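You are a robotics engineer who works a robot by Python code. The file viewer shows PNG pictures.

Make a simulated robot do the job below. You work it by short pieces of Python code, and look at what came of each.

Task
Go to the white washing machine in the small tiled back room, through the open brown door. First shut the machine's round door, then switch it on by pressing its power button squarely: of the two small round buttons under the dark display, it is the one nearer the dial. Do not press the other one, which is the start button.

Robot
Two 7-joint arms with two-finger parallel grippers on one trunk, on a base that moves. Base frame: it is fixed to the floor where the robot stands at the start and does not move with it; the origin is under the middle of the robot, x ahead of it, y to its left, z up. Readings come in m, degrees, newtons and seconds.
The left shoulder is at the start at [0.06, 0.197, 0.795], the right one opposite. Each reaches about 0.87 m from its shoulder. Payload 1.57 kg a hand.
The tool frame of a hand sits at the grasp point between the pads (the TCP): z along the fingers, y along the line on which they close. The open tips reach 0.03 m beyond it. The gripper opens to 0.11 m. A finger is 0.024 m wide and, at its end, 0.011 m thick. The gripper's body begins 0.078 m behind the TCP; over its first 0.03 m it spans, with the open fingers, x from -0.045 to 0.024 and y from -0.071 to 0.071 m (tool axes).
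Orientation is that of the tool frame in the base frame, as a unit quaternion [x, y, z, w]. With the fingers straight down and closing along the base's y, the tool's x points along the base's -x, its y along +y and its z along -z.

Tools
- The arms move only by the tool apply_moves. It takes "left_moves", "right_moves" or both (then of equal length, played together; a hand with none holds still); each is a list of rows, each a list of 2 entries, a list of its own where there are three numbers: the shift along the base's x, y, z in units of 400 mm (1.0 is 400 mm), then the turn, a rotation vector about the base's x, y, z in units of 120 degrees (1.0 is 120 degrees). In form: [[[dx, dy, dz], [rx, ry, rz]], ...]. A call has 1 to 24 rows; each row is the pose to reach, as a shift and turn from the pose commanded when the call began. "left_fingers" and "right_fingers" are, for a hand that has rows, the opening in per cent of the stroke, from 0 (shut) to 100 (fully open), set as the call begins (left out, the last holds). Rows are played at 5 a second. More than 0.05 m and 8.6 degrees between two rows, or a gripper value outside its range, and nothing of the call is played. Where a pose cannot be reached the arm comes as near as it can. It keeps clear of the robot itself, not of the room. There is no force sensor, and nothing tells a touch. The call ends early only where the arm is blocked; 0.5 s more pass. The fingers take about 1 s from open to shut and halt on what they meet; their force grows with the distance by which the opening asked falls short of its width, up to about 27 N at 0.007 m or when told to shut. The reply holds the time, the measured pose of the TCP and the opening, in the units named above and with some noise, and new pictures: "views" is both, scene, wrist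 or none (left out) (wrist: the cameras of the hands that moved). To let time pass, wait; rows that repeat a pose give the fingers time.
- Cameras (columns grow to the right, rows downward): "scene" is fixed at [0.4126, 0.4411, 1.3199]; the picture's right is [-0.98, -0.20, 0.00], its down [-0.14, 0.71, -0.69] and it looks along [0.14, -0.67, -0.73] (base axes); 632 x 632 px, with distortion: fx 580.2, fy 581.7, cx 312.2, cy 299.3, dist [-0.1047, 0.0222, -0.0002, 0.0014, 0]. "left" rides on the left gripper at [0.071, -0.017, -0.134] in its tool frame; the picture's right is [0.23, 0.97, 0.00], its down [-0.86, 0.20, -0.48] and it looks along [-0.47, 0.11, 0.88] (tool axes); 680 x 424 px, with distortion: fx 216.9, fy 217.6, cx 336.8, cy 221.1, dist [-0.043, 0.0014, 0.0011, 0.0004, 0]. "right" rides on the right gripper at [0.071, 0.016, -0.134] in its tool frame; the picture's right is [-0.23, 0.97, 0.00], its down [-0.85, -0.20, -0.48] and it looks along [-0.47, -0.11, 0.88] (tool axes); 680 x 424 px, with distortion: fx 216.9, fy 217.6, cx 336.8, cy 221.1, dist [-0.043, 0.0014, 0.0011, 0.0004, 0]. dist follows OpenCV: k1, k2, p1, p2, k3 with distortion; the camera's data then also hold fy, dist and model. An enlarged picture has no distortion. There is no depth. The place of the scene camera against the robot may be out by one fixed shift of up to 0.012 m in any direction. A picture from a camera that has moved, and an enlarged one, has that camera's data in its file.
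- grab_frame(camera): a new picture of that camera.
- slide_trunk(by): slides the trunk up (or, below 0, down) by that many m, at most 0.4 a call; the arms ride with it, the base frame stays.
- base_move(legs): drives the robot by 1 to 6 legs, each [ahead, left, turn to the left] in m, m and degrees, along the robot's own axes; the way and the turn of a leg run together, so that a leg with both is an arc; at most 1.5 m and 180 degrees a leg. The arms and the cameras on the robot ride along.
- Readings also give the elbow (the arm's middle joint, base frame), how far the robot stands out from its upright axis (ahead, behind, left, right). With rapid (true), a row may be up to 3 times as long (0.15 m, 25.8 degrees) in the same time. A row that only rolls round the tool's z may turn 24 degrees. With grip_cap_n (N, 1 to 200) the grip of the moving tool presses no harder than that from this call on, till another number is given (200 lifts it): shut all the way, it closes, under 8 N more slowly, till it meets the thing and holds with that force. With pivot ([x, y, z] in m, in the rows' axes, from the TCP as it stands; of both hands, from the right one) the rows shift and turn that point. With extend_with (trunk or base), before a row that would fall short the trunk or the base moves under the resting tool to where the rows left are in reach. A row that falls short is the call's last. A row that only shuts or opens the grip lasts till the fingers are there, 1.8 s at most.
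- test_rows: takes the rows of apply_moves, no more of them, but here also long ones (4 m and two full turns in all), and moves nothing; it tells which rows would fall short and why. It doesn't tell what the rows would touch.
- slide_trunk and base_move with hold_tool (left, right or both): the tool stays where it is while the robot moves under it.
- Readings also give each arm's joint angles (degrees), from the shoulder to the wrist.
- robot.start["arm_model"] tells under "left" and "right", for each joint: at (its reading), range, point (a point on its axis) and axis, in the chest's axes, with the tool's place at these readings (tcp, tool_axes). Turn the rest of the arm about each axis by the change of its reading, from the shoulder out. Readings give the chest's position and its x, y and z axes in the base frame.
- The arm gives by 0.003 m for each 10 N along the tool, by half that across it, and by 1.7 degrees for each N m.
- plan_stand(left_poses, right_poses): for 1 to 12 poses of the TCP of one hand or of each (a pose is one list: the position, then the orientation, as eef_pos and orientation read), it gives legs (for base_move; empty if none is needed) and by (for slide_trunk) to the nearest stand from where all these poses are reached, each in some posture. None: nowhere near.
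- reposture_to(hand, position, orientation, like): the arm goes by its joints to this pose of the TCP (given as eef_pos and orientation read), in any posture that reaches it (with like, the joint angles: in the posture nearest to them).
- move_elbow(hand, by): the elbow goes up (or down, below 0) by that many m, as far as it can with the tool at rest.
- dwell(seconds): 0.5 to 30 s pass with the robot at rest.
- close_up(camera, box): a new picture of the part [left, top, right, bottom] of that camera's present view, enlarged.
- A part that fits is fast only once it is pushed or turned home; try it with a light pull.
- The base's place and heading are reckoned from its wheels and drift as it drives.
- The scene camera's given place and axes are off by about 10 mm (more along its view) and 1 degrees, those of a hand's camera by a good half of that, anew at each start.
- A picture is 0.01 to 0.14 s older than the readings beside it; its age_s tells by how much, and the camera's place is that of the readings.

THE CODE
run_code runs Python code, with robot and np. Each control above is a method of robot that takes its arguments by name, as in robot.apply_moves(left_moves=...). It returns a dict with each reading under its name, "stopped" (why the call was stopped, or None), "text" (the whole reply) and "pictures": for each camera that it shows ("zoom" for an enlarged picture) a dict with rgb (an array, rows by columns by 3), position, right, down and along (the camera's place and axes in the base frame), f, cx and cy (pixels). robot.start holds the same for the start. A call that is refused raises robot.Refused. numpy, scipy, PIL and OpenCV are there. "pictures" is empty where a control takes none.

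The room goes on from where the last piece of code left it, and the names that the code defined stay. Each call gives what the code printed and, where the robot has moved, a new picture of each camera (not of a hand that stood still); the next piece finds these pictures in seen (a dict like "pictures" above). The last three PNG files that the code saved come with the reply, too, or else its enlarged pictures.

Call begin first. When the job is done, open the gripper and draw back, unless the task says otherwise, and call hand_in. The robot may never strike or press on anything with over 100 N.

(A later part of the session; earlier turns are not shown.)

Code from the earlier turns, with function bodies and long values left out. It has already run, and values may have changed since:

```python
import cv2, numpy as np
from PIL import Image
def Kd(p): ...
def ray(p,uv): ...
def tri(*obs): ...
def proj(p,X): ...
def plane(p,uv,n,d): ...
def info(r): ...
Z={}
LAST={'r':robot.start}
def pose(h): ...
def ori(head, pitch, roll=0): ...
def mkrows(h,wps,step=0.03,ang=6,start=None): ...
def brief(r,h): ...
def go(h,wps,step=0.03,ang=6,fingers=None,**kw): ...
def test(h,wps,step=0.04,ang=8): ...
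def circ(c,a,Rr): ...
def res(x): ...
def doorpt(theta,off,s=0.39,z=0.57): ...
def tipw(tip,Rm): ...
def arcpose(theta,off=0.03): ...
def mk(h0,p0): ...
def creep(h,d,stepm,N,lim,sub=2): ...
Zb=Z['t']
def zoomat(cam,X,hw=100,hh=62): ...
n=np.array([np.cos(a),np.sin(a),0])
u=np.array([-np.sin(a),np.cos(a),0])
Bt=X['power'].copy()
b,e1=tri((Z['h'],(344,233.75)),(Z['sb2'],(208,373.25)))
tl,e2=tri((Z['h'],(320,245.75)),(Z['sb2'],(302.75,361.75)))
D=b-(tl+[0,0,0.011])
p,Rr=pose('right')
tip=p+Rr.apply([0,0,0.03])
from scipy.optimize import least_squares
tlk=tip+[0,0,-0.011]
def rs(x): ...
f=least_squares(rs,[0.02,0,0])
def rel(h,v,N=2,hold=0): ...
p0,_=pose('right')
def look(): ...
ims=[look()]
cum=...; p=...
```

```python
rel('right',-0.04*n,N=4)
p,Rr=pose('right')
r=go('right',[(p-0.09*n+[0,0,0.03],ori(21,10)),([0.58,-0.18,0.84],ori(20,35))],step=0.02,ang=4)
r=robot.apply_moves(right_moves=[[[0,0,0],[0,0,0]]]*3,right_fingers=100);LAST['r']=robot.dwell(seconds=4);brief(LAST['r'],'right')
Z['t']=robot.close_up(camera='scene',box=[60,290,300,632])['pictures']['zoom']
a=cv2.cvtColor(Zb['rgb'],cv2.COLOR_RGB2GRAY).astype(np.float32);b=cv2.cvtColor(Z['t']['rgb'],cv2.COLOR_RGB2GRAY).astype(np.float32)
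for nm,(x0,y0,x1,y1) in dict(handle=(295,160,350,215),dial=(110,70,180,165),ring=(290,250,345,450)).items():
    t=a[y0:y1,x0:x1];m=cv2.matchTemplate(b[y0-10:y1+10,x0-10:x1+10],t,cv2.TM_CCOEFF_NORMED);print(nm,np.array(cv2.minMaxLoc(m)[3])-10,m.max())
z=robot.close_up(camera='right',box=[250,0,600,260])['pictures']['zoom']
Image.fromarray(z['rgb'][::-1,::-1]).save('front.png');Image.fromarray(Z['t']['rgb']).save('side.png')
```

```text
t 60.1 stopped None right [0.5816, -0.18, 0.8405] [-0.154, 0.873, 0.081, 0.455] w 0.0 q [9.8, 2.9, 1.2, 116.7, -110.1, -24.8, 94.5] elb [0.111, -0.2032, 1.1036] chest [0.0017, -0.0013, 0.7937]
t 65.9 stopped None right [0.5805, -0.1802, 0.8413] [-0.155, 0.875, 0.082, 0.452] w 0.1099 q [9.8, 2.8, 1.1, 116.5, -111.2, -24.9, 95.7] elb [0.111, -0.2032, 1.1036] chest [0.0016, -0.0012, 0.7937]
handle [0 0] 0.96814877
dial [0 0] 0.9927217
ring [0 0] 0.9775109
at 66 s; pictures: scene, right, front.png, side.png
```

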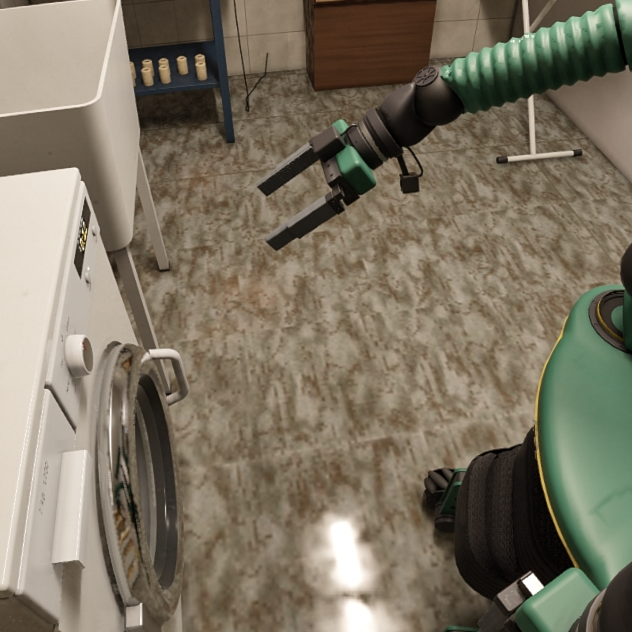

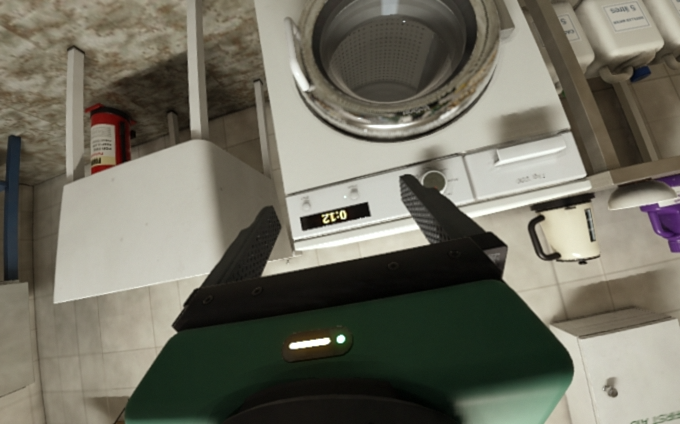

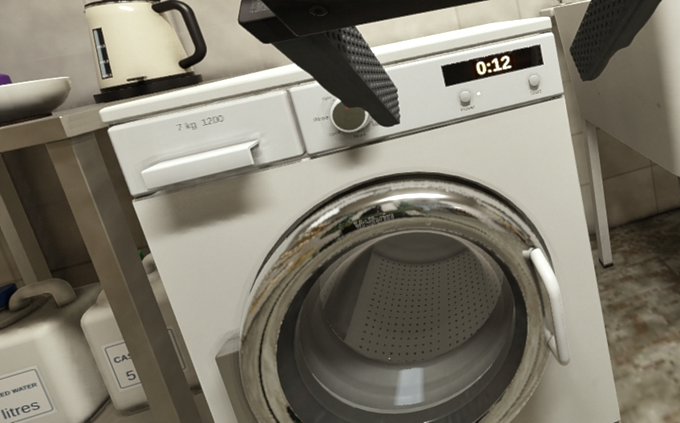

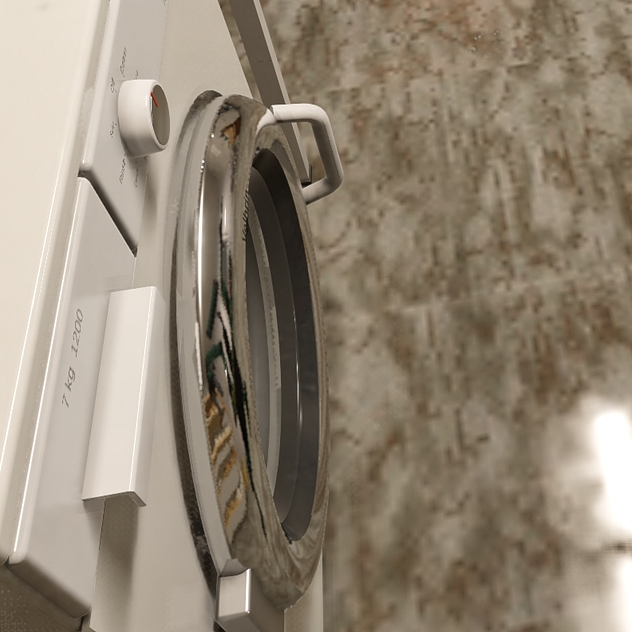

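Request:
hand_in()

```text
Handed in.
```

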